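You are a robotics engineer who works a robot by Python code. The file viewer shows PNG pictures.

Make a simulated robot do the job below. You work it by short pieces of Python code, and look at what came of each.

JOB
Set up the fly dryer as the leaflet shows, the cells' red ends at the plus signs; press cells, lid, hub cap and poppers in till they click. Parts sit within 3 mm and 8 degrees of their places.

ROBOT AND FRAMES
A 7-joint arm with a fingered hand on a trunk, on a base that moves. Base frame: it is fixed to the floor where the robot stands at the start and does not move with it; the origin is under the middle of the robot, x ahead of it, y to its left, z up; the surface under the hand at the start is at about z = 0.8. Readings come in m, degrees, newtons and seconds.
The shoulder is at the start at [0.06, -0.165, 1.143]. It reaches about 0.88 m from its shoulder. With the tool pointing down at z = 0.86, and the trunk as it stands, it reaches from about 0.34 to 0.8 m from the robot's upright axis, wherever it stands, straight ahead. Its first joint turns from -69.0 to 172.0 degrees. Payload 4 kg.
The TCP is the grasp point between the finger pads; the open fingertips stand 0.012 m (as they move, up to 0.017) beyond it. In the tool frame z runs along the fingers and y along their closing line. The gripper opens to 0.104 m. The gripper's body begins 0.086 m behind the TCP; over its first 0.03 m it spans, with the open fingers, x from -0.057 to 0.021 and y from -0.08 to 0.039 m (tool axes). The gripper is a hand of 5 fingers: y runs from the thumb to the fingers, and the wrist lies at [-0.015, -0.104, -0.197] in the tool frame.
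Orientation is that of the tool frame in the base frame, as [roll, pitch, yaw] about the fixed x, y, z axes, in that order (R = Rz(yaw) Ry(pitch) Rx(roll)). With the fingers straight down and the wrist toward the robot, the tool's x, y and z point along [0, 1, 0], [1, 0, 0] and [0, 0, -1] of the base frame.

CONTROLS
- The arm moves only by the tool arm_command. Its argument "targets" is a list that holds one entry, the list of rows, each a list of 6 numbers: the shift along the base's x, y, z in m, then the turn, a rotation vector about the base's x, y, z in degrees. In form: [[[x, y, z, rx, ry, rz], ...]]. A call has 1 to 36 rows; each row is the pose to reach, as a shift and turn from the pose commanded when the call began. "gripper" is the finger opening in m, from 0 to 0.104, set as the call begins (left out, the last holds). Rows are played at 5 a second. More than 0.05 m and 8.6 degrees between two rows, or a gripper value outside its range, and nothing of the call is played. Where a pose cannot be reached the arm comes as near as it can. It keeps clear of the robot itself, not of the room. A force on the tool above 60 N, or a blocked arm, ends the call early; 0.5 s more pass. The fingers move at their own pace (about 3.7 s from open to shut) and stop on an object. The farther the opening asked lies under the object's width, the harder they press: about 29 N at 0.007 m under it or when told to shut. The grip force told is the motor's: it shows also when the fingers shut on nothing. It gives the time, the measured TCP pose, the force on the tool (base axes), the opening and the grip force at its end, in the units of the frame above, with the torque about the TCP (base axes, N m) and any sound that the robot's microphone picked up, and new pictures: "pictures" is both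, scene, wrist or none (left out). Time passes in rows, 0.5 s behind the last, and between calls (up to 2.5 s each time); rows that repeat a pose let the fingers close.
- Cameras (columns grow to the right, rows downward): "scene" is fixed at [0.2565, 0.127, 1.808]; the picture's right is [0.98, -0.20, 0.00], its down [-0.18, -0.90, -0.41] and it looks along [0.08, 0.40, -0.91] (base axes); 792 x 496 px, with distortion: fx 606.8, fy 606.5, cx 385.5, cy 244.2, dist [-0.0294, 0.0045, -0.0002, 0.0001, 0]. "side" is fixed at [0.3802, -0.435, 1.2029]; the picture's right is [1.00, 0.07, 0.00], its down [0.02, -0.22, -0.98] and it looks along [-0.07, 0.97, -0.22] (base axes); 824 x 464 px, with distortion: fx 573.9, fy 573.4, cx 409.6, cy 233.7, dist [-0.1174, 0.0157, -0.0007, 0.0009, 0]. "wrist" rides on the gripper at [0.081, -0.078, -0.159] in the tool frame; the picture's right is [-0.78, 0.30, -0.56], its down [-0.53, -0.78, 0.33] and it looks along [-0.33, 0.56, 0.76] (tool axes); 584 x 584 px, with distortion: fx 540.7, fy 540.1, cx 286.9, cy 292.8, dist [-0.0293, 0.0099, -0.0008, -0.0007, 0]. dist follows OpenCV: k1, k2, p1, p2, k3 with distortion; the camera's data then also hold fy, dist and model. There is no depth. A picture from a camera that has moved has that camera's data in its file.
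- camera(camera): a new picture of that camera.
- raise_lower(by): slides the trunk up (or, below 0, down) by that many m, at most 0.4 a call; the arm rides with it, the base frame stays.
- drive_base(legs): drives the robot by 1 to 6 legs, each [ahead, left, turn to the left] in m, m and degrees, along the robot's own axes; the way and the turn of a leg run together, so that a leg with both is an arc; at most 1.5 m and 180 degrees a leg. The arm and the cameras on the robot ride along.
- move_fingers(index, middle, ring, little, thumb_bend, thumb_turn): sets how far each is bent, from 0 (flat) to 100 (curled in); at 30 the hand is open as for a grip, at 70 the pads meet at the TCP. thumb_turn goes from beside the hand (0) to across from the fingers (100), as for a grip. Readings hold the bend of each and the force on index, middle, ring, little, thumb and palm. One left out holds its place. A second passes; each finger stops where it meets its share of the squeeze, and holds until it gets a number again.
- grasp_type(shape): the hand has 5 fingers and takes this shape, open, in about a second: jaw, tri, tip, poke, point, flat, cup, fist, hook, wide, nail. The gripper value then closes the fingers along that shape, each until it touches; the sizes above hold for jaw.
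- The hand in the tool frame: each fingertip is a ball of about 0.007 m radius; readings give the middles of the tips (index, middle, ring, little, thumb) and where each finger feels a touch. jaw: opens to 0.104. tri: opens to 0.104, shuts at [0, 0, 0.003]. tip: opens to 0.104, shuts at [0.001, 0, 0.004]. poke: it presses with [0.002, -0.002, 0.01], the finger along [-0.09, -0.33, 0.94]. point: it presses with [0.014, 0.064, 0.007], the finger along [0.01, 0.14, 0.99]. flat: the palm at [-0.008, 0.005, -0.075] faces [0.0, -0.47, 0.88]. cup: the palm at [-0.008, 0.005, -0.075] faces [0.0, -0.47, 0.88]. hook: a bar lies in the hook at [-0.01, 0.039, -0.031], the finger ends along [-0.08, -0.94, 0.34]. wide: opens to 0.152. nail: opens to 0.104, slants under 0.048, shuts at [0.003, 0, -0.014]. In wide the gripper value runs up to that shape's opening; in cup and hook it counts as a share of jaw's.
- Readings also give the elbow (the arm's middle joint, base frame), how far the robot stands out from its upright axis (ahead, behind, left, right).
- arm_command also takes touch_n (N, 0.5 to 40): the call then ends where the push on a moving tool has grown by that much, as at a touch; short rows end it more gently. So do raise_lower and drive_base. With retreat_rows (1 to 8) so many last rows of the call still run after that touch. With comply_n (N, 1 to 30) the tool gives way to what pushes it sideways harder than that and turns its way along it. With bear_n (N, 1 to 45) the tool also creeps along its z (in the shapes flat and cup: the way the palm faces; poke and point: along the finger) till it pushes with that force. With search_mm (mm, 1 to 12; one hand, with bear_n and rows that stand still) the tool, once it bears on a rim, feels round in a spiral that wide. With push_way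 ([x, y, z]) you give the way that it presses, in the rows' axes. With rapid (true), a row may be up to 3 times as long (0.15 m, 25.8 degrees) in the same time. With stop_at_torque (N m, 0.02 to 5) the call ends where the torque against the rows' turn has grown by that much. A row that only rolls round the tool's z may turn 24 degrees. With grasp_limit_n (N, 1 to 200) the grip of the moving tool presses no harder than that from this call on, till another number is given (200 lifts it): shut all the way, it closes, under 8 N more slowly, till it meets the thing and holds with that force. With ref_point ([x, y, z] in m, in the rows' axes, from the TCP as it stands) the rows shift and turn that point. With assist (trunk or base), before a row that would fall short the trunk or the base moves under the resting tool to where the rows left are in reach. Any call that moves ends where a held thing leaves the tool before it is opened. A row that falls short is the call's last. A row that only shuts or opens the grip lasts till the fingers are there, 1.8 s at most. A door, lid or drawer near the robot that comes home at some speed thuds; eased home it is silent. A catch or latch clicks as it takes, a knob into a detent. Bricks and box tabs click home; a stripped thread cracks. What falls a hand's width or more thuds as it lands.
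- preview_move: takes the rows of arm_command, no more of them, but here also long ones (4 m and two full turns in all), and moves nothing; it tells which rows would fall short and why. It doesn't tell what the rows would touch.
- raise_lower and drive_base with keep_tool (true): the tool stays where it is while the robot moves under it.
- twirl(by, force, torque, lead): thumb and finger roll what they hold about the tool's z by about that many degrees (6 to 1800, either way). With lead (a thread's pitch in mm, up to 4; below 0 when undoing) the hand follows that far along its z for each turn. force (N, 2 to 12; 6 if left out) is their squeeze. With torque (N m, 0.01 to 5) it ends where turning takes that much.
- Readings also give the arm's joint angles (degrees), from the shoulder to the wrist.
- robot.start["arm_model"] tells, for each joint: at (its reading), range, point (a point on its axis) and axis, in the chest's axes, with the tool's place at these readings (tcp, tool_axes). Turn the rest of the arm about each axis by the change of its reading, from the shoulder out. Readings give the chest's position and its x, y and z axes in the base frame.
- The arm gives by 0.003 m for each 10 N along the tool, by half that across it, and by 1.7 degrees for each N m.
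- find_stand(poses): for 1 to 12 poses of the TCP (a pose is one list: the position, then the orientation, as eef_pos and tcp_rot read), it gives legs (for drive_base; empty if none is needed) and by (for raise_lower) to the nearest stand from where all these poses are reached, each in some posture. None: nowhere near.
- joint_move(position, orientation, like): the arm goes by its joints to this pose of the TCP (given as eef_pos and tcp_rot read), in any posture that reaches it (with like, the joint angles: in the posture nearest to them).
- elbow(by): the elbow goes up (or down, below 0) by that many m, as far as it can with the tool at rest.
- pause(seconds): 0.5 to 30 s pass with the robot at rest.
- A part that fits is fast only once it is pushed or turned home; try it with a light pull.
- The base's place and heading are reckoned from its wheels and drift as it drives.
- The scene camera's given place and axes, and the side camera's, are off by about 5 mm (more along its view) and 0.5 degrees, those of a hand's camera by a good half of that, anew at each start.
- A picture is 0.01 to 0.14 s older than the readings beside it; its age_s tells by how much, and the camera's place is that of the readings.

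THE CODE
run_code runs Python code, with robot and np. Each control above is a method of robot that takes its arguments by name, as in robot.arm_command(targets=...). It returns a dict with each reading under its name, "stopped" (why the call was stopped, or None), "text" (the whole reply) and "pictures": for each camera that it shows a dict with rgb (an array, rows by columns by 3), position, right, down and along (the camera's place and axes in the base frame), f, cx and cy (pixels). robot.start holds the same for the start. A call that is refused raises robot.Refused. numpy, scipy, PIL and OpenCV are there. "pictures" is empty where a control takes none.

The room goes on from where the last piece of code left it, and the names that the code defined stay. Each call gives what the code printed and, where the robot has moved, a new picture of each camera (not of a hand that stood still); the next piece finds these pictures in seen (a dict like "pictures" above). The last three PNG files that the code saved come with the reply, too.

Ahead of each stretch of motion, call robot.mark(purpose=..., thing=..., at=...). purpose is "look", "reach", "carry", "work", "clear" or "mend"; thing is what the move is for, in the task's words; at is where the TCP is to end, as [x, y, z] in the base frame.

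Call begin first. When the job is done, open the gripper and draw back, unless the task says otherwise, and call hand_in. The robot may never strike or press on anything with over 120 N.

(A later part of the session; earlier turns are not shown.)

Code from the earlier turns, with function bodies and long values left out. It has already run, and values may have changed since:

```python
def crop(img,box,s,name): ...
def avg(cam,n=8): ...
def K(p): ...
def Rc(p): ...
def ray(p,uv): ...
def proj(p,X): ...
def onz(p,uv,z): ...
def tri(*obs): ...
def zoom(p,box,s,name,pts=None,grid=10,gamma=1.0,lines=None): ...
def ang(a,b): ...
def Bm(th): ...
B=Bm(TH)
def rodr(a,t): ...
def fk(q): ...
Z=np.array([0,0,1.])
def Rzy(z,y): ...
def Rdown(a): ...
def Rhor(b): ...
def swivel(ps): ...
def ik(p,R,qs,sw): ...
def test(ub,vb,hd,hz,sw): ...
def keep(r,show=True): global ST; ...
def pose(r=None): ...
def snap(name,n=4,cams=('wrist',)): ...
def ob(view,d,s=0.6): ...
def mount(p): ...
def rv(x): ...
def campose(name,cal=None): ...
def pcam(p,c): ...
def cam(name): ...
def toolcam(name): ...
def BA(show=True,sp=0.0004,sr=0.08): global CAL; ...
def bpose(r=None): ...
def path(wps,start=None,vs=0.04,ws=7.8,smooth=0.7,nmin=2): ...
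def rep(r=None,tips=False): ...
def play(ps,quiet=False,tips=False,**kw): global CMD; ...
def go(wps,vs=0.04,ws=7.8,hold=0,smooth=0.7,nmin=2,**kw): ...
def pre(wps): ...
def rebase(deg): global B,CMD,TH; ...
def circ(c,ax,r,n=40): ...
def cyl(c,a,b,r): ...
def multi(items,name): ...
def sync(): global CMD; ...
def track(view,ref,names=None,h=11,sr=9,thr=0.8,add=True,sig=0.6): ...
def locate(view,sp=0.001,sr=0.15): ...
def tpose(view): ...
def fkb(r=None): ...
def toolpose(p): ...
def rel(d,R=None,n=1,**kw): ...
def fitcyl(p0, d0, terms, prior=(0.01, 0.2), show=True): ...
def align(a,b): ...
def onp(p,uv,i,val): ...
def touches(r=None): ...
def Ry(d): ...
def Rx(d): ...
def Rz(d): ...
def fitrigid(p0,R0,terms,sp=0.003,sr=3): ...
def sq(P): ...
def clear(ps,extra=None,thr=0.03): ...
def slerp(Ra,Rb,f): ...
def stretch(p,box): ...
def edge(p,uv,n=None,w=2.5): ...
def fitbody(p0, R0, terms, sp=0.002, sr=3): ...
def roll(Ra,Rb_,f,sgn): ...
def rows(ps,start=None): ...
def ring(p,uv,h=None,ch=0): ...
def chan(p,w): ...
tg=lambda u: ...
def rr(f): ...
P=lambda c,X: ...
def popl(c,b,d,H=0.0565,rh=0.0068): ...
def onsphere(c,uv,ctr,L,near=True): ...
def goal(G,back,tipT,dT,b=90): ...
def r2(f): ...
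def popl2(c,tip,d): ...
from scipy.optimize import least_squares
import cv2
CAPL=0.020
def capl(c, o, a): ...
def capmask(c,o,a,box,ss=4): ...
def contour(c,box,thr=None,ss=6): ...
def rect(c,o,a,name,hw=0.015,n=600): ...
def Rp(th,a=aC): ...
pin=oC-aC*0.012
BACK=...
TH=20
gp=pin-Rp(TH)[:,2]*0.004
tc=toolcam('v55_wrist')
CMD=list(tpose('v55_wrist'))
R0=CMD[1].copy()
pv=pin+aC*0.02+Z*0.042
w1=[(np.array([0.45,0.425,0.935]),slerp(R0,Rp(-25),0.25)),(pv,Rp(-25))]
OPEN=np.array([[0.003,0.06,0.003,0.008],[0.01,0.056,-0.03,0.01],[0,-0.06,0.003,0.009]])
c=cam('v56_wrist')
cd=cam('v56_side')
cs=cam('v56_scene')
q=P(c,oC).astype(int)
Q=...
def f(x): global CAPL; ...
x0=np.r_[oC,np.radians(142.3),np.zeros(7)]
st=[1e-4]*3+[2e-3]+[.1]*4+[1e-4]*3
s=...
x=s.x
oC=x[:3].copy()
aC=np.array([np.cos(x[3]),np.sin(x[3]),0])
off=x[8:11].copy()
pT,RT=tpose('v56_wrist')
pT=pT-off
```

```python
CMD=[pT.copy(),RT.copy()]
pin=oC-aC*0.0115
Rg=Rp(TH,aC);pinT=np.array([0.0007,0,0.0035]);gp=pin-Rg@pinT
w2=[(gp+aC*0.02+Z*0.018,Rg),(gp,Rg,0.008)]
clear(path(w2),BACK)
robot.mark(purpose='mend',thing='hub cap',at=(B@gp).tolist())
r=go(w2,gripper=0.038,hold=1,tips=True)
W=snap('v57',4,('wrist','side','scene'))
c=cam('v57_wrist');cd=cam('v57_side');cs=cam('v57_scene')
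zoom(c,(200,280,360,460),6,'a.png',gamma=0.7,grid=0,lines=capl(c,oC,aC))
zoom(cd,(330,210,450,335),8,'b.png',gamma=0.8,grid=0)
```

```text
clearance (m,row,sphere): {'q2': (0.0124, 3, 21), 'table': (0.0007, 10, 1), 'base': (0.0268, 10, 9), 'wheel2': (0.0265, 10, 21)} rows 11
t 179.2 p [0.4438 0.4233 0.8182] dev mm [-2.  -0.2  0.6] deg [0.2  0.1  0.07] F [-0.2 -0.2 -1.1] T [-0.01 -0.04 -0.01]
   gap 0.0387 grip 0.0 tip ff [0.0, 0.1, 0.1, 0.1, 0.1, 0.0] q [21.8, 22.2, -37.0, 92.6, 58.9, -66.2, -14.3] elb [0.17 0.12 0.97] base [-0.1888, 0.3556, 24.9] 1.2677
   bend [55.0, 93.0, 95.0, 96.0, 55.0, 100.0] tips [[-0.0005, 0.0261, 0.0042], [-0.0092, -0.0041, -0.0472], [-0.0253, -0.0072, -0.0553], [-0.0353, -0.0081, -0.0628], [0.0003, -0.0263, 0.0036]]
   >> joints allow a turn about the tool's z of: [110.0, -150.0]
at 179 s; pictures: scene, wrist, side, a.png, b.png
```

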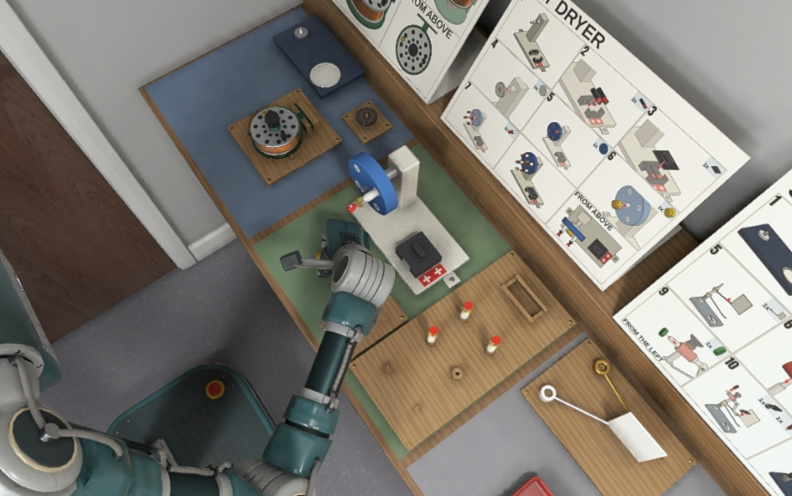

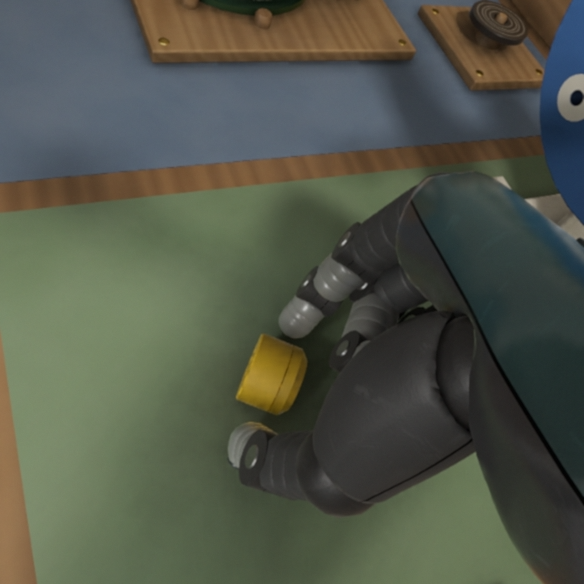

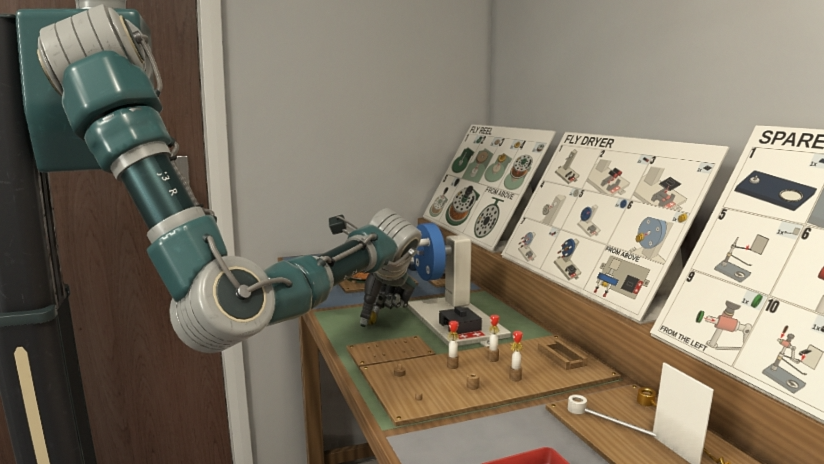

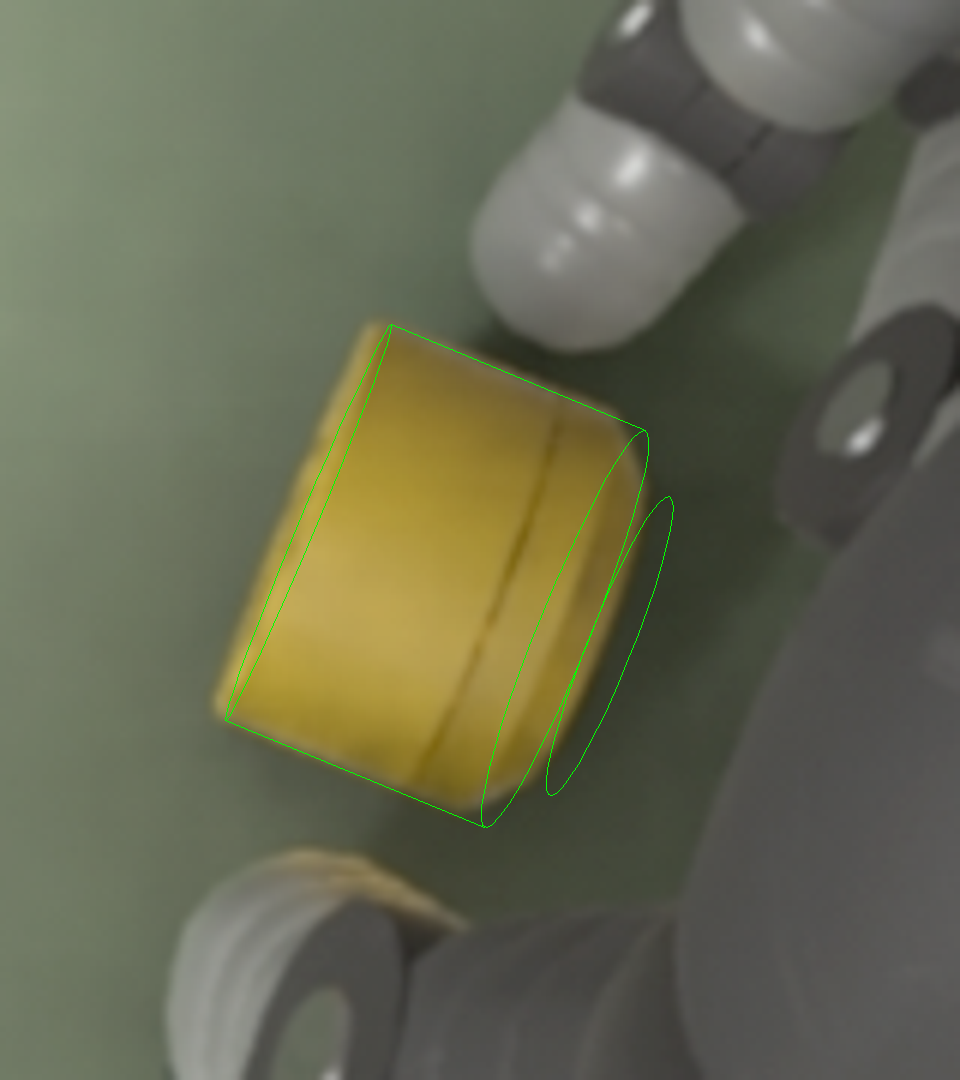

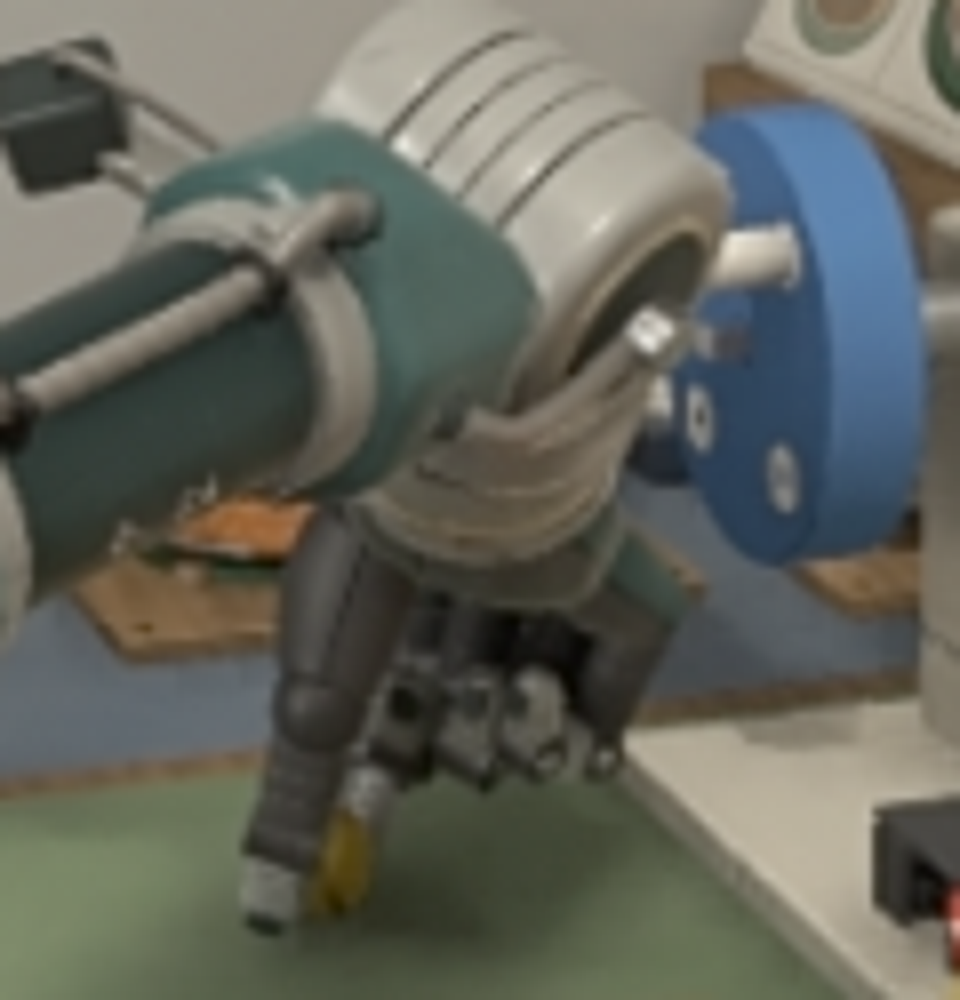

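```python
CAPL=0.0185
CMD=list(tpose('v57_wrist'))
r=rel(np.array([0.0006,0.0008,-0.0003]),n=1,hold=5,gripper=0.0,grasp_limit_n=7,tips=True)
W=snap('v58',3,('wrist','side'))
c=cam('v58_wrist')
zoom(c,(200,280,360,460),6,'a.png',gamma=0.7,grid=0,lines=capl(c,oC,aC))
```

```text
t 179.9 p [0.4441 0.423  0.8185] dev mm [-0.4 -2.1  0.2] deg [-0.06  0.01  0.04] F [ 0.4  0.9 -0.2] T [-0.    0.02  0.  ]
   gap 0.0257 grip 0.1 tip ff [0.1, 0.1, 0.0, 0.0, 0.0, 0.0] q [21.8, 22.2, -37.0, 92.6, 58.9, -66.2, -14.3] elb [0.18 0.12 0.98] base [-0.1888, 0.3556, 24.9] 1.2677
   bend [60.0, 93.0, 95.0, 96.0, 59.0, 100.0] tips [[0.0005, 0.0195, 0.0044], [-0.0092, -0.0041, -0.0472], [-0.0253, -0.0072, -0.0553], [-0.0353, -0.0081, -0.0628], [0.0008, -0.0223, 0.0028]]
   >> joints allow a turn about the tool's z of: [110.0, -150.0]
at 180 s; pictures: scene, wrist, side, a.png
```

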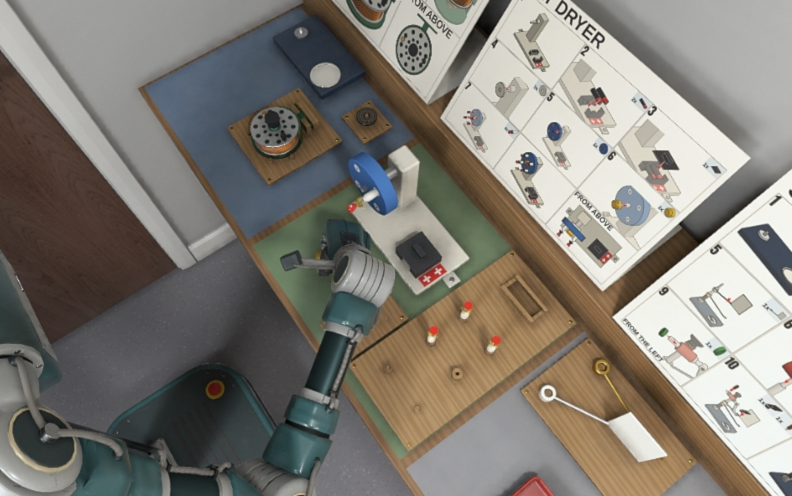

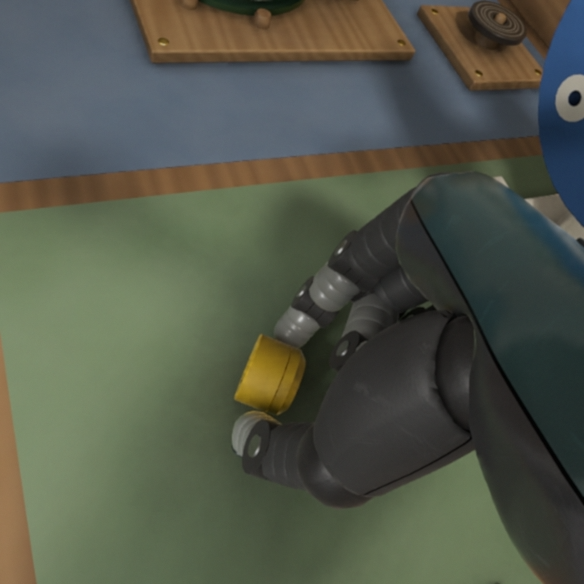

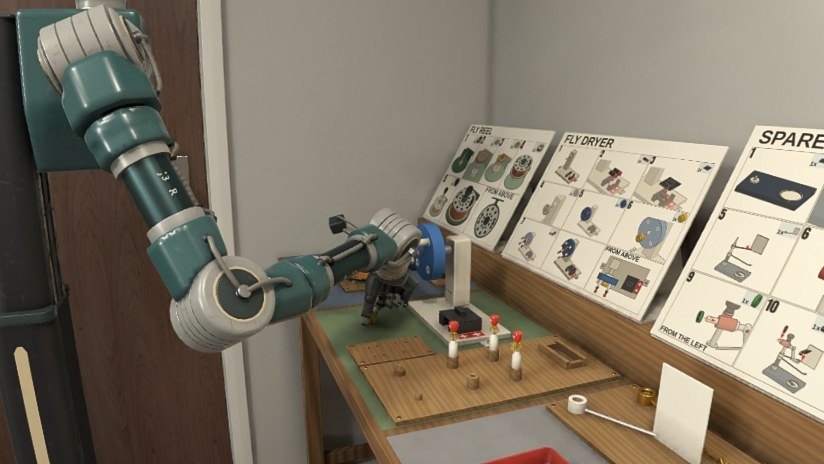

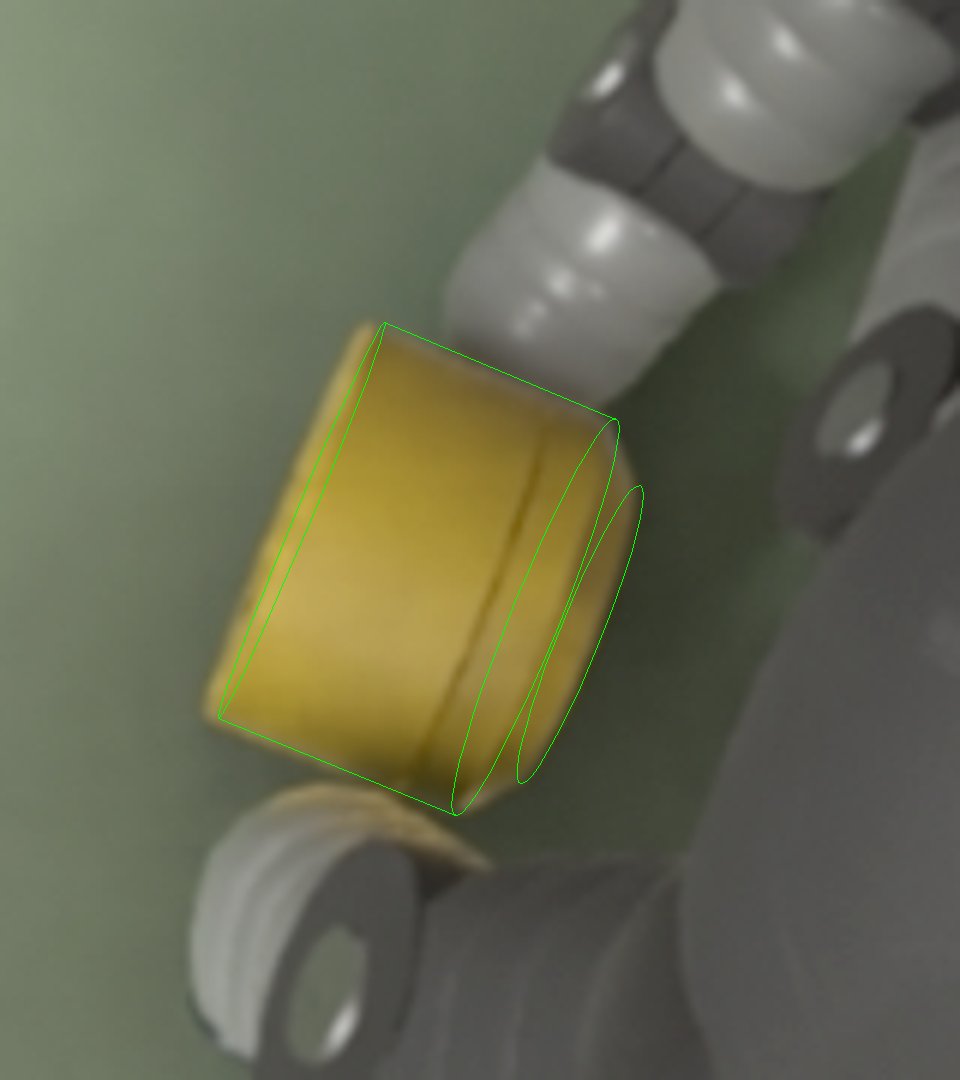

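```python
keep(robot.pause(seconds=0.8),False);rep(tips=True)
W=snap('v58',3,('wrist','side'))
c=cam('v58_wrist')
zoom(c,(200,280,360,460),6,'a.png',gamma=0.7,grid=0,lines=capl(c,oC,aC))
```

```text
t 180.7 p [0.444  0.4229 0.8183] dev mm [-0.4 -2.2 -0. ] deg [-0.06  0.01  0.04] F [-0.5  0.   0.2] T [0.02 0.   0.  ]
   gap 0.0219 grip 6.4 tip ff [6.6, 0.1, 0.0, 0.0, 6.8, 0.0] q [21.8, 22.2, -37.0, 92.6, 58.9, -66.2, -14.3] elb [0.17 0.12 0.98] base [-0.1888, 0.3556, 24.9] 1.2677
   bend [63.0, 95.0, 98.0, 99.0, 60.0, 100.0] tips [[-0.0003, 0.0148, 0.0038], [-0.0095, -0.0029, -0.0509], [-0.0254, -0.0066, -0.0581], [-0.0362, -0.0079, -0.065], [-0.0008, -0.021, 0.0029]]
   >> mean force: [0.38, 0.11, 0.14]
   >> touch: [[0.0003, 0.0098, 0.005], -, -, -, [0.0, -0.015, 0.0044]]
at 181 s; pictures: scene, wrist, side, a.png
```

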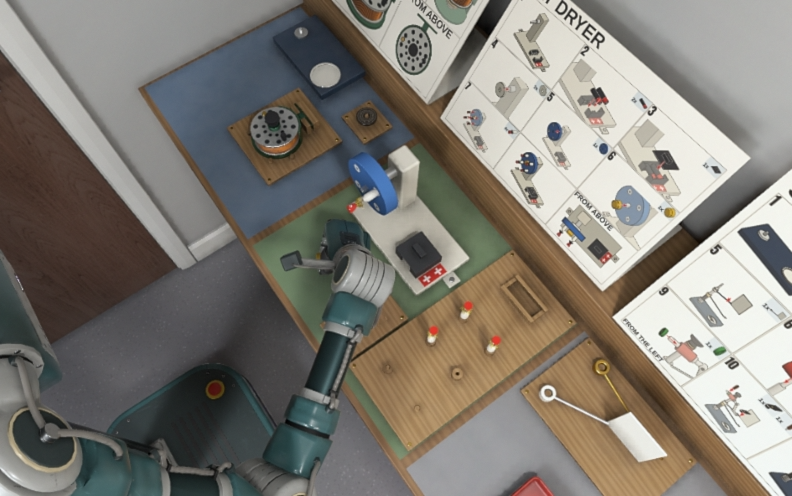

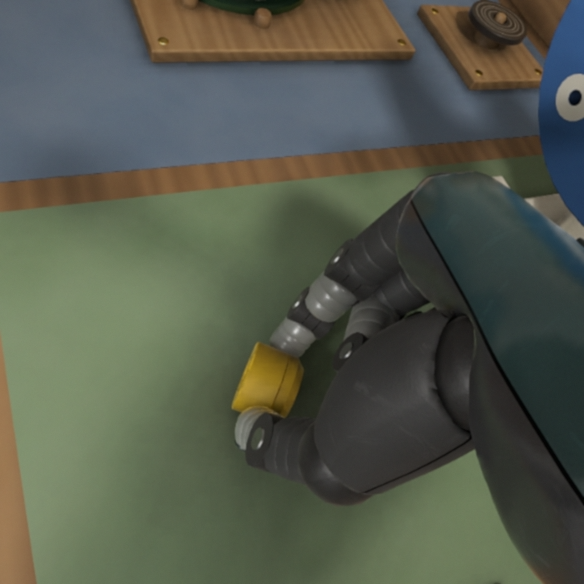

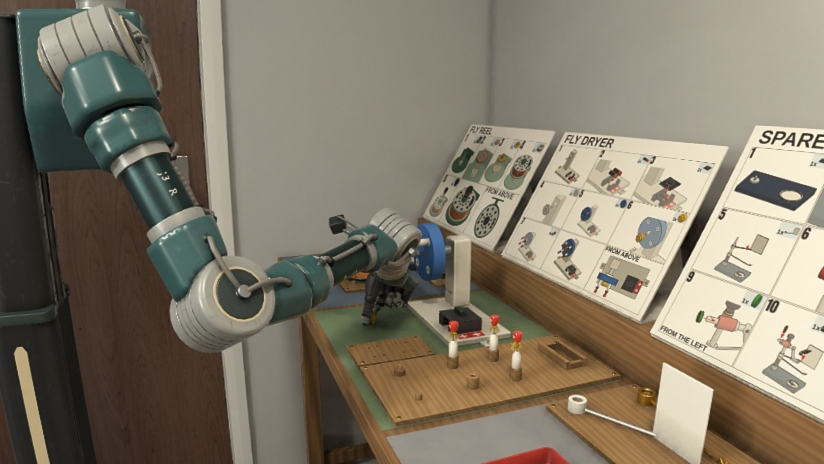

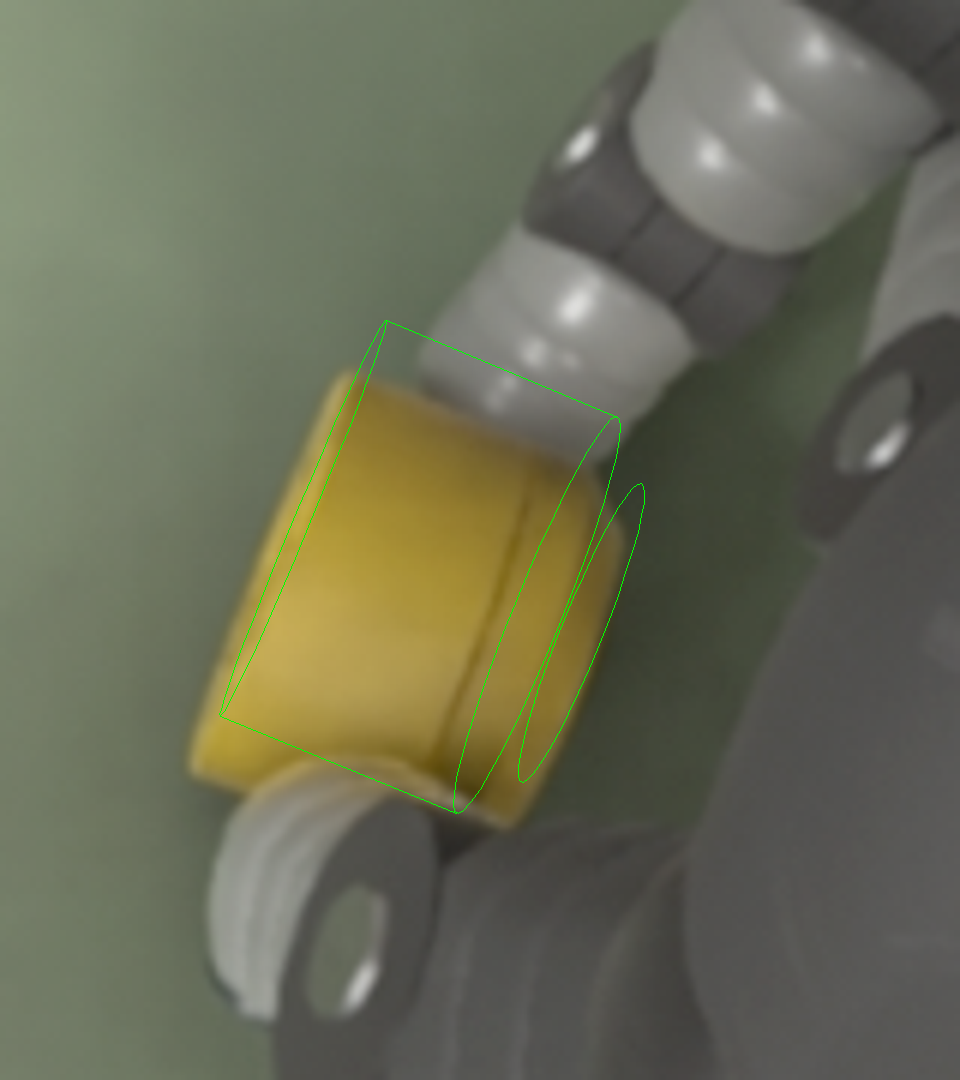

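```python
CMD=list(tpose('v58_wrist'));pT,RT=tpose('v58_wrist')
aT=RT.T@aC;oT=RT.T@(oC+aC*0.0006-pT);oT[1]=-0.003;print(aT,oT)
a2=np.array([np.cos(np.radians(155)),np.sin(np.radians(155)),0])
Rs=Rp(TH-90,a2);Rs=align(Rs@aT,-Z)@Rs
oS=np.array([0.425,0.435,0.8018])
ps_=oS-Rs@oT;print(ps_)
w3=[(pT+aC*0.005+Z*0.008,None,0.005),(0.5*(pT+ps_)+Z*0.018,slerp(RT,Rs,0.4)),(ps_+Z*0.008,Rs)]
clear(path(w3),BACK)
robot.mark(purpose='mend',thing='hub cap',at=(B@ps_).tolist())
r=go(w3,tips=True)
W=snap('v59',4,('wrist','side','scene'))
c=cam('v59_wrist');cd=cam('v59_side');cs=cam('v59_scene');pT,RT=tpose('v59_wrist')
zoom(c,(200,280,360,460),6,'a.png',gamma=0.7,grid=0,lines=capl(c,pT+RT@oT,RT@aT))
zoom(cd,(300,270,400,340),11,'b.png',gamma=0.8,grid=0,lines=capl(cd,pT+RT@oT,RT@aT))
```

```text
[0.9384 0.0005 0.3455] [ 0.0101 -0.003   0.0083]
[0.4224 0.4395 0.8142]
clearance (m,row,sphere): {'table': (0.0033, 14, 0), 'wheel2': (0.0291, 0, 21), 'q2': (0.0178, 4, 22)} rows 15
t 184.2 p [0.4238 0.4397 0.8231] dev mm [1.4 0.1 0.9] deg [-0.17 -0.27 -0.14] F [ 0.1 -0.9  0. ] T [-0.01 -0.    0.01]
   gap 0.0204 grip 7.3 tip ff [6.4, 0.0, 0.0, 0.0, 6.5, 0.1] q [2.1, 18.5, -61.8, 102.6, -61.0, -49.4, 2.1] elb [0.06 0.14 0.94] base [-0.1888, 0.3556, 24.9] 1.2678
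   bend [63.0, 100.0, 100.0, 100.0, 61.0, 100.0] tips [[-0.0003, 0.0148, 0.0038], [-0.0086, -0.0016, -0.0574], [-0.0239, -0.0043, -0.0651], [-0.037, -0.0066, -0.0703], [0.0003, -0.02, 0.0026]]
   >> touch: [[-0.0005, 0.0116, 0.005], -, -, -, [-0.0006, -0.0144, 0.0041]]
   >> joints allow a turn about the tool's z of: [110.0, -120.0]
at 184 s; pictures: scene, wrist, side, a.png, b.png
```

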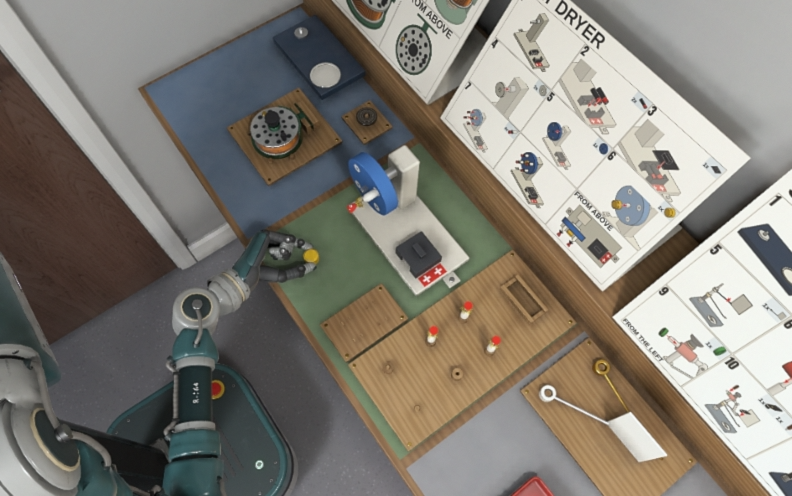

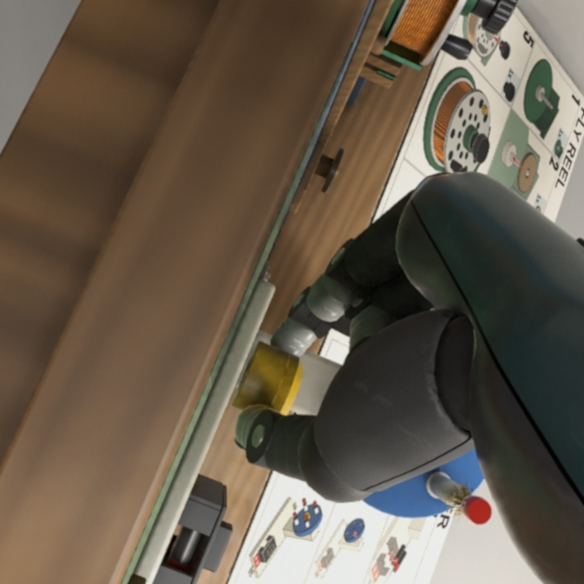

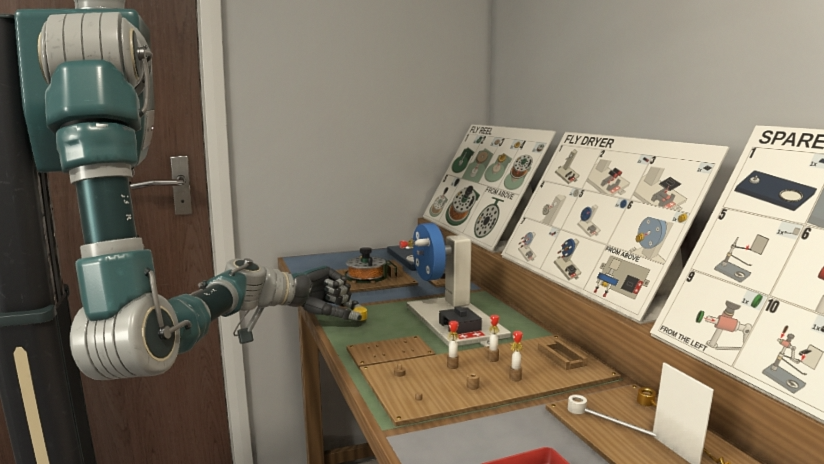

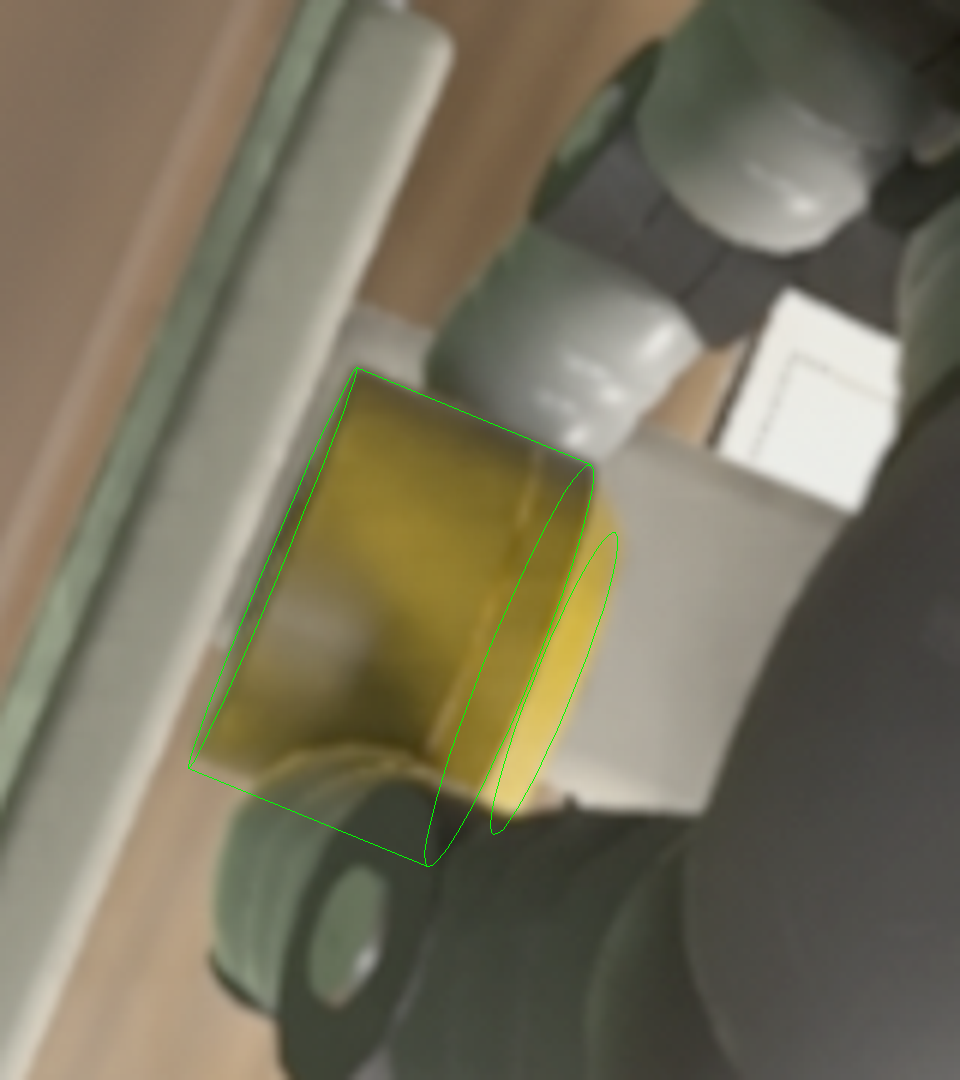

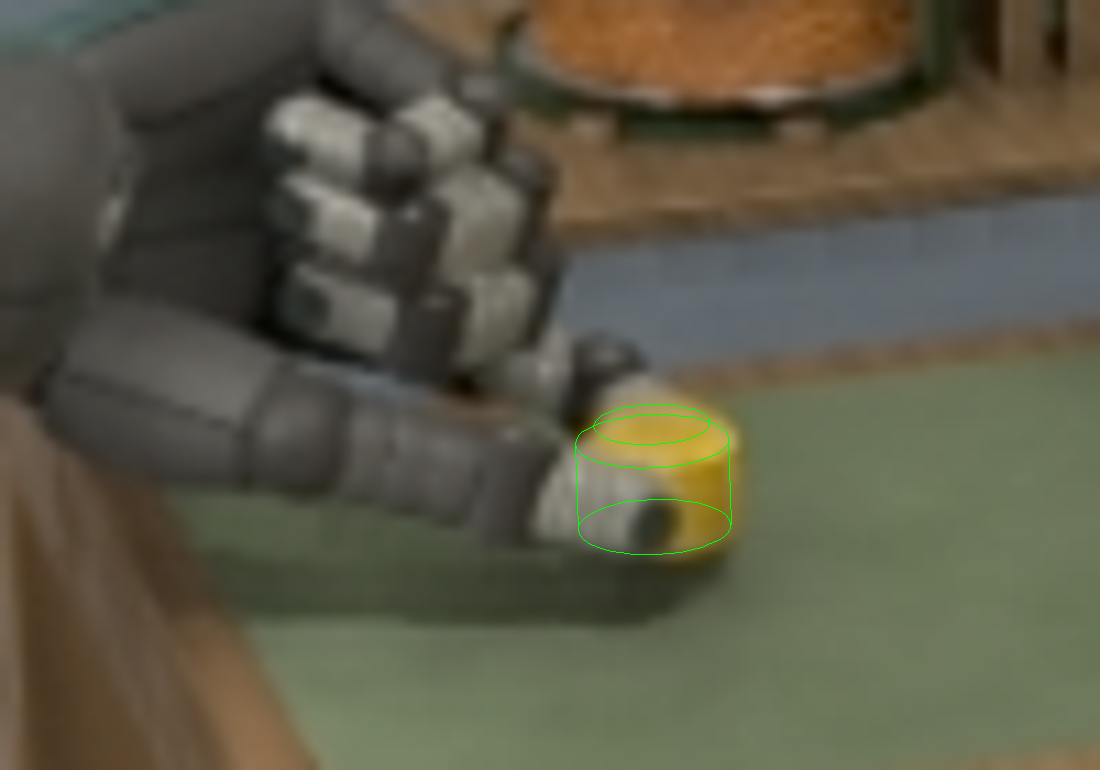

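```python
CMD=list(tpose('v59_wrist'))
r=go([(CMD[0]-Z*0.0098,None,0.003)],touch_n=1.5,tips=True)
W=snap('v60',3,('wrist','side'))
c=cam('v60_wrist');cd=cam('v60_side');pT,RT=tpose('v60_wrist');print(pT+RT@oT)
zoom(cd,(300,270,400,340),11,'b.png',gamma=0.8,grid=0,lines=capl(cd,pT+RT@oT,RT@aT))
```

```text
t 185.6 p [0.4253 0.4399 0.8125] dev mm [ 1.2 -0.4 -0.9] deg [-0.03  0.12  0.03] F [-0.1 -0.  -0.6] T [ 0.01 -0.04 -0.01]
   gap 0.0204 grip 6.6 tip ff [6.5, 0.0, 0.0, 0.1, 6.5, 0.0] q [2.0, 18.3, -61.7, 100.7, -62.5, -48.5, 4.1] elb [0.06 0.15 0.94] base [-0.1888, 0.3556, 24.9] 1.2678
   bend [63.0, 100.0, 100.0, 100.0, 61.0, 100.0] tips [[-0.0003, 0.0148, 0.0038], [-0.0086, -0.0016, -0.0574], [-0.0239, -0.0043, -0.0651], [-0.037, -0.0066, -0.0703], [0.0003, -0.02, 0.0026]]
   >> touch: [[0.0001, 0.0113, 0.0052], -, -, -, [0.0003, -0.0147, 0.0036]]
   >> joints allow a turn about the tool's z of: [110.0, -170.0]
[0.4279 0.4357 0.8003]
at 186 s; pictures: scene, wrist, side, b.png
```

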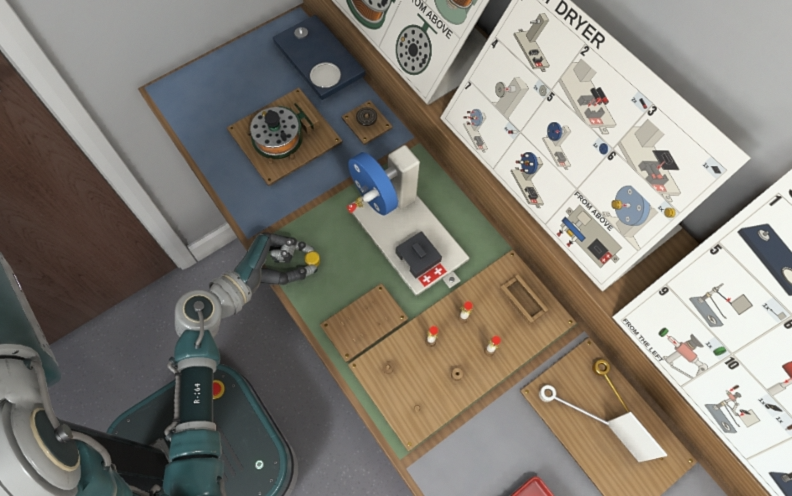

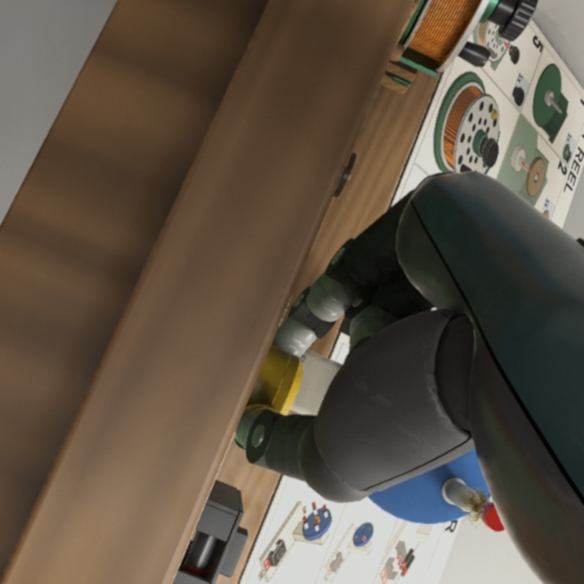

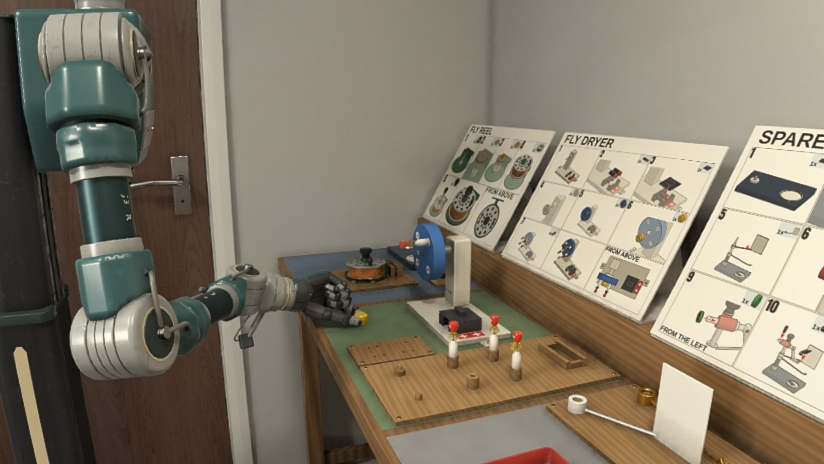

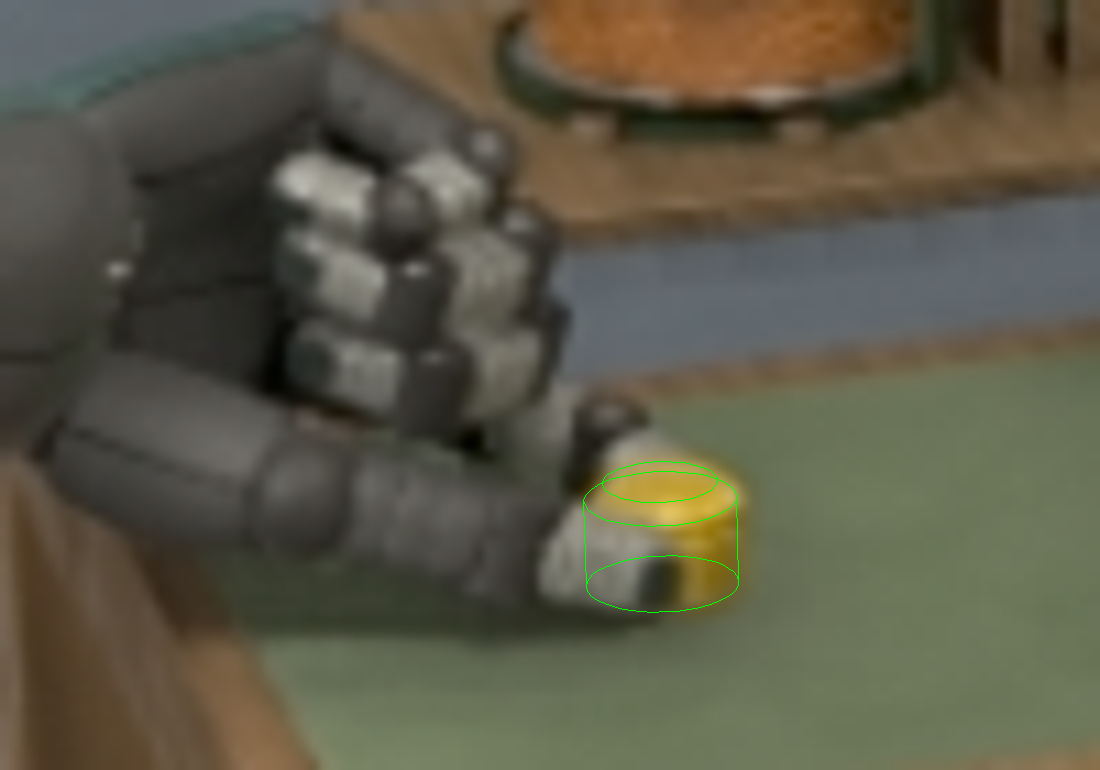

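```python
CMD=list(tpose('v60_wrist'))
ctr=np.array([0.429,0.4355,0.8015])
Rg=Rdown(80)
robot.mark(purpose='mend',thing='hub cap',at=(B@(ctr+Z*0.0152)).tolist())
r=rel(np.zeros(3),n=1,gripper=0.044,quiet=True)
w=[(CMD[0]+Z*0.012,None,0.008),(ctr+Z*0.042,Rg)]
clear(path(w),BACK)
r=go(w)
keep(robot.grasp_type(shape='tri'),False);rep(tips=True)
W=snap('v61',5,('wrist','side','scene'))
c=cam('v61_wrist');cd=cam('v61_side');cs=cam('v61_scene')
zoom(c,(190,330,300,440),9,'a.png',gamma=0.7,grid=0,lines=capl(c,ctr,-Z))
```

```text
clearance (m,row,sphere): {'table': (-0.0032, 0, 0), 'q2': (0.0123, 12, 22)} rows 13
t 190.4 p [0.4271 0.435  0.8431] dev mm [-1.9 -0.5 -0.4] deg [-0.02 -0.1   0.05] F [ 0.9 -0.3 -0.3] T [-0.03  0.03  0.  ]
   gap 0.0431 grip 0.0 tip ff [0.1, 0.0, 0.1, 0.0, 0.0, 0.1] q [31.7, 27.7, -52.6, 100.4, 59.9, -66.0, -31.5] elb [0.21 0.09 1.01] base [-0.1888, 0.3556, 24.9] 1.2677
   >> joints allow a turn about the tool's z of: [130.0, -170.0]
t 191.3 p [0.4265 0.4351 0.8426] dev mm [-2.5 -0.4 -0.9] deg [ 0.08 -0.12 -0.05] F [0.2 0.1 0.4] T [ 0.01 -0.03 -0.01]
   gap 0.0957 grip 0.0 tri ff [0.1, 0.1, 0.1, 0.0, 0.1, 0.0] q [31.5, 27.7, -52.6, 100.5, 59.8, -65.7, -31.5] elb [0.21 0.09 1.01] base [-0.1888, 0.3556, 24.9] 1.2677
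   bend [31.0, 34.0, 95.0, 96.0, 34.0, 97.0] tips [[0.008, 0.0569, 0.0033], [-0.0083, 0.0547, 0.0036], [-0.0252, -0.007, -0.0564], [-0.0375, -0.0094, -0.0614], [-0.0002, -0.0591, 0.0017]]
at 194 s; pictures: scene, wrist, side, a.png
```

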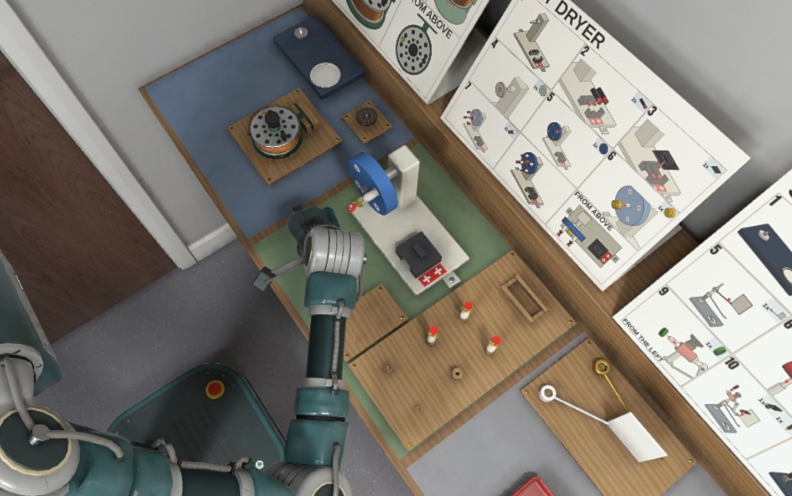

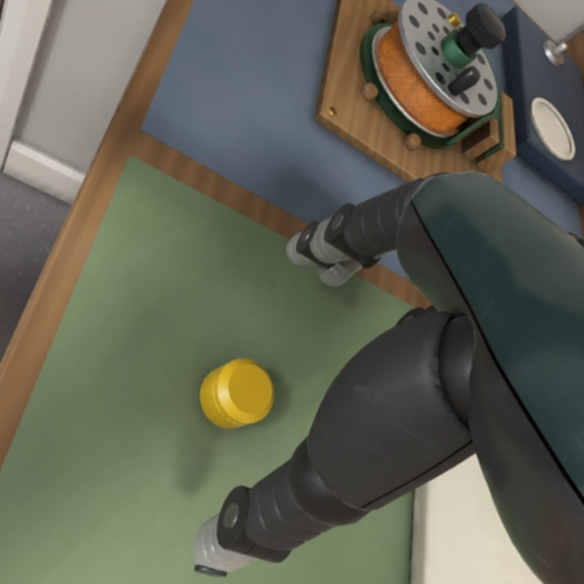

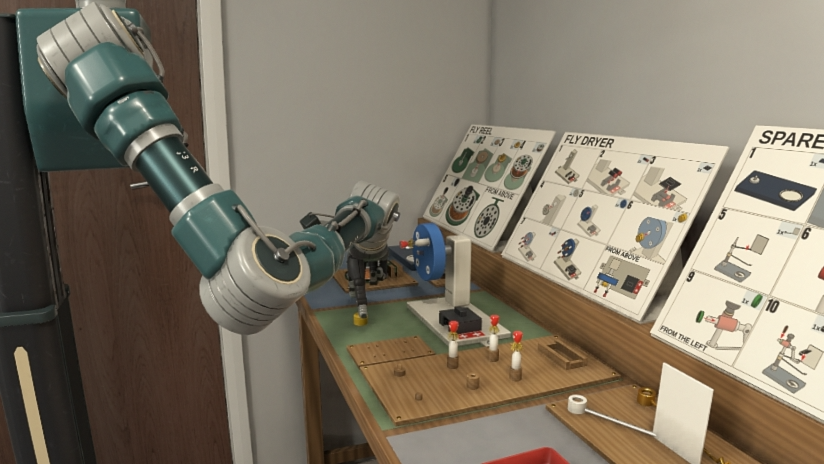

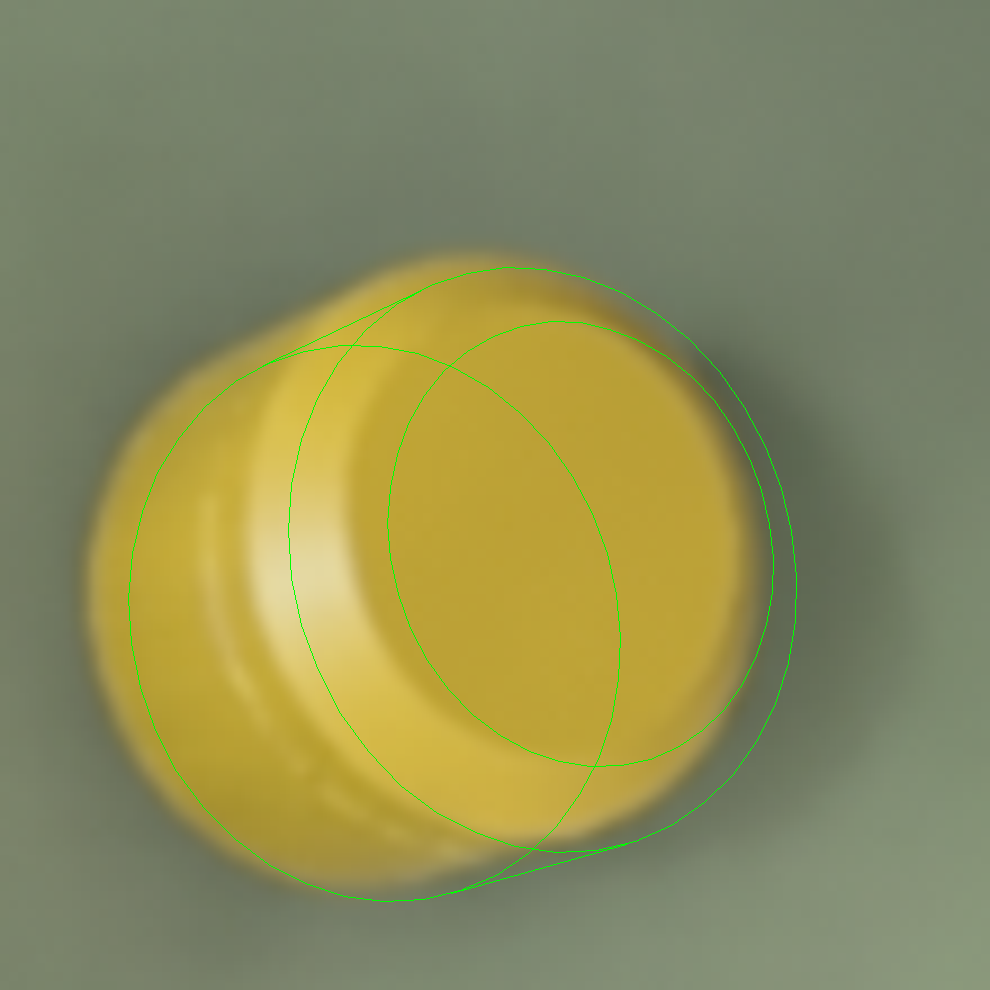

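```python
def fitcap(Q,o0,a0,sa=0.05,so=(0.01,0.01,0.01),show=True):
    e1=np.cross(a0,[0.3,0.5,0.8]);e1/=np.linalg.norm(e1);e2=np.cross(a0,e1)
    def un(x):
        a=a0+x[3]*e1+x[4]*e2;return o0+x[:3],a/np.linalg.norm(a)
    def f(x):
        o,a=un(x);out=[]
        for i,(cc,q) in enumerate(Q):
            H=capmask(cc,o,a,None);out+=[(cv2.pointPolygonTest(H,(float(u),float(v)),True)+x[5+i]) for u,v in q]
        return np.r_[out,x[:3]/np.array(so),x[3:5]/sa,x[5:]/0.5]
    st=[1e-4]*3+[2e-3]*2+[.1]*len(Q)
    s=least_squares(f,np.zeros(len(st)),x_scale=np.array(st)*10,loss='soft_l1',jac=lambda x:np.array([(f(x+e)-f(x-e))/(2*e.sum()) for e in np.diag(st)]).T)
    if show: print('rms',np.std(s.fun),s.x[5:])
    return un(s.x)
o,a=fitcap([(c,contour(c,(190,345,290,440),50))],np.array([0.427,0.4365,0.8012]),-Z,sa=0.001,so=(0.01,0.01,0.0002));print(o,a)
zoom(cd,(345,300,375,332),25,'b.png',gamma=0.8,grid=0,lines=capl(cd,o,a))
CMD=list(tpose('v61_wrist'))
g=o+Z*0.015-Rg[:,1]*0.0005
robot.mark(purpose='mend',thing='hub cap',at=(B@g).tolist())
r=go([(g,Rg,0.003)],gripper=0.038,hold=1,tips=True)
W=snap('v62',4,('wrist','side'))
c=cam('v62_wrist');pT,RT=tpose('v62_wrist')
o2,a=fitcap([(c,contour(c,(220,325,330,425),50))],o,-Z,sa=0.001,so=(0.01,0.01,0.0002));print(o2,RT.T@(o2-pT))
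zoom(c,(200,280,360,460),6,'a.png',gamma=0.7,grid=0,lines=capl(c,o2,-Z))
```

```text
rms 0.21991727052818152 [0.0167]
[0.427  0.4355 0.8012] [-0.  0. -1.]
t 196.8 p [0.4273 0.4333 0.8156] dev mm [ 0.4 -1.7 -0.6] deg [ 0.08 -0.12 -0.05] F [-0.4 -0.3 -0.3] T [-0.01  0.    0.  ]
   gap 0.0375 grip 0.1 tri ff [0.0, 0.0, 0.0, 0.1, 0.0, 0.0] q [29.9, 27.1, -53.4, 97.2, 59.4, -62.7, -34.3] elb [0.21 0.09 1.01] base [-0.1888, 0.3556, 24.9] 1.2677
   bend [55.0, 55.0, 95.0, 96.0, 56.0, 100.0] tips [[0.0081, 0.0261, 0.0046], [-0.0088, 0.0263, 0.0035], [-0.0246, -0.0076, -0.0556], [-0.0358, -0.0079, -0.0609], [0.0002, -0.0273, 0.0029]]
   >> joints allow a turn about the tool's z of: [130.0, -160.0]
rms 0.44497781201377234 [-0.3218]
[0.4277 0.4345 0.8012] [ 0.0004 -0.      0.0144]
at 197 s; pictures: scene, wrist, side, b.png, a.png
```

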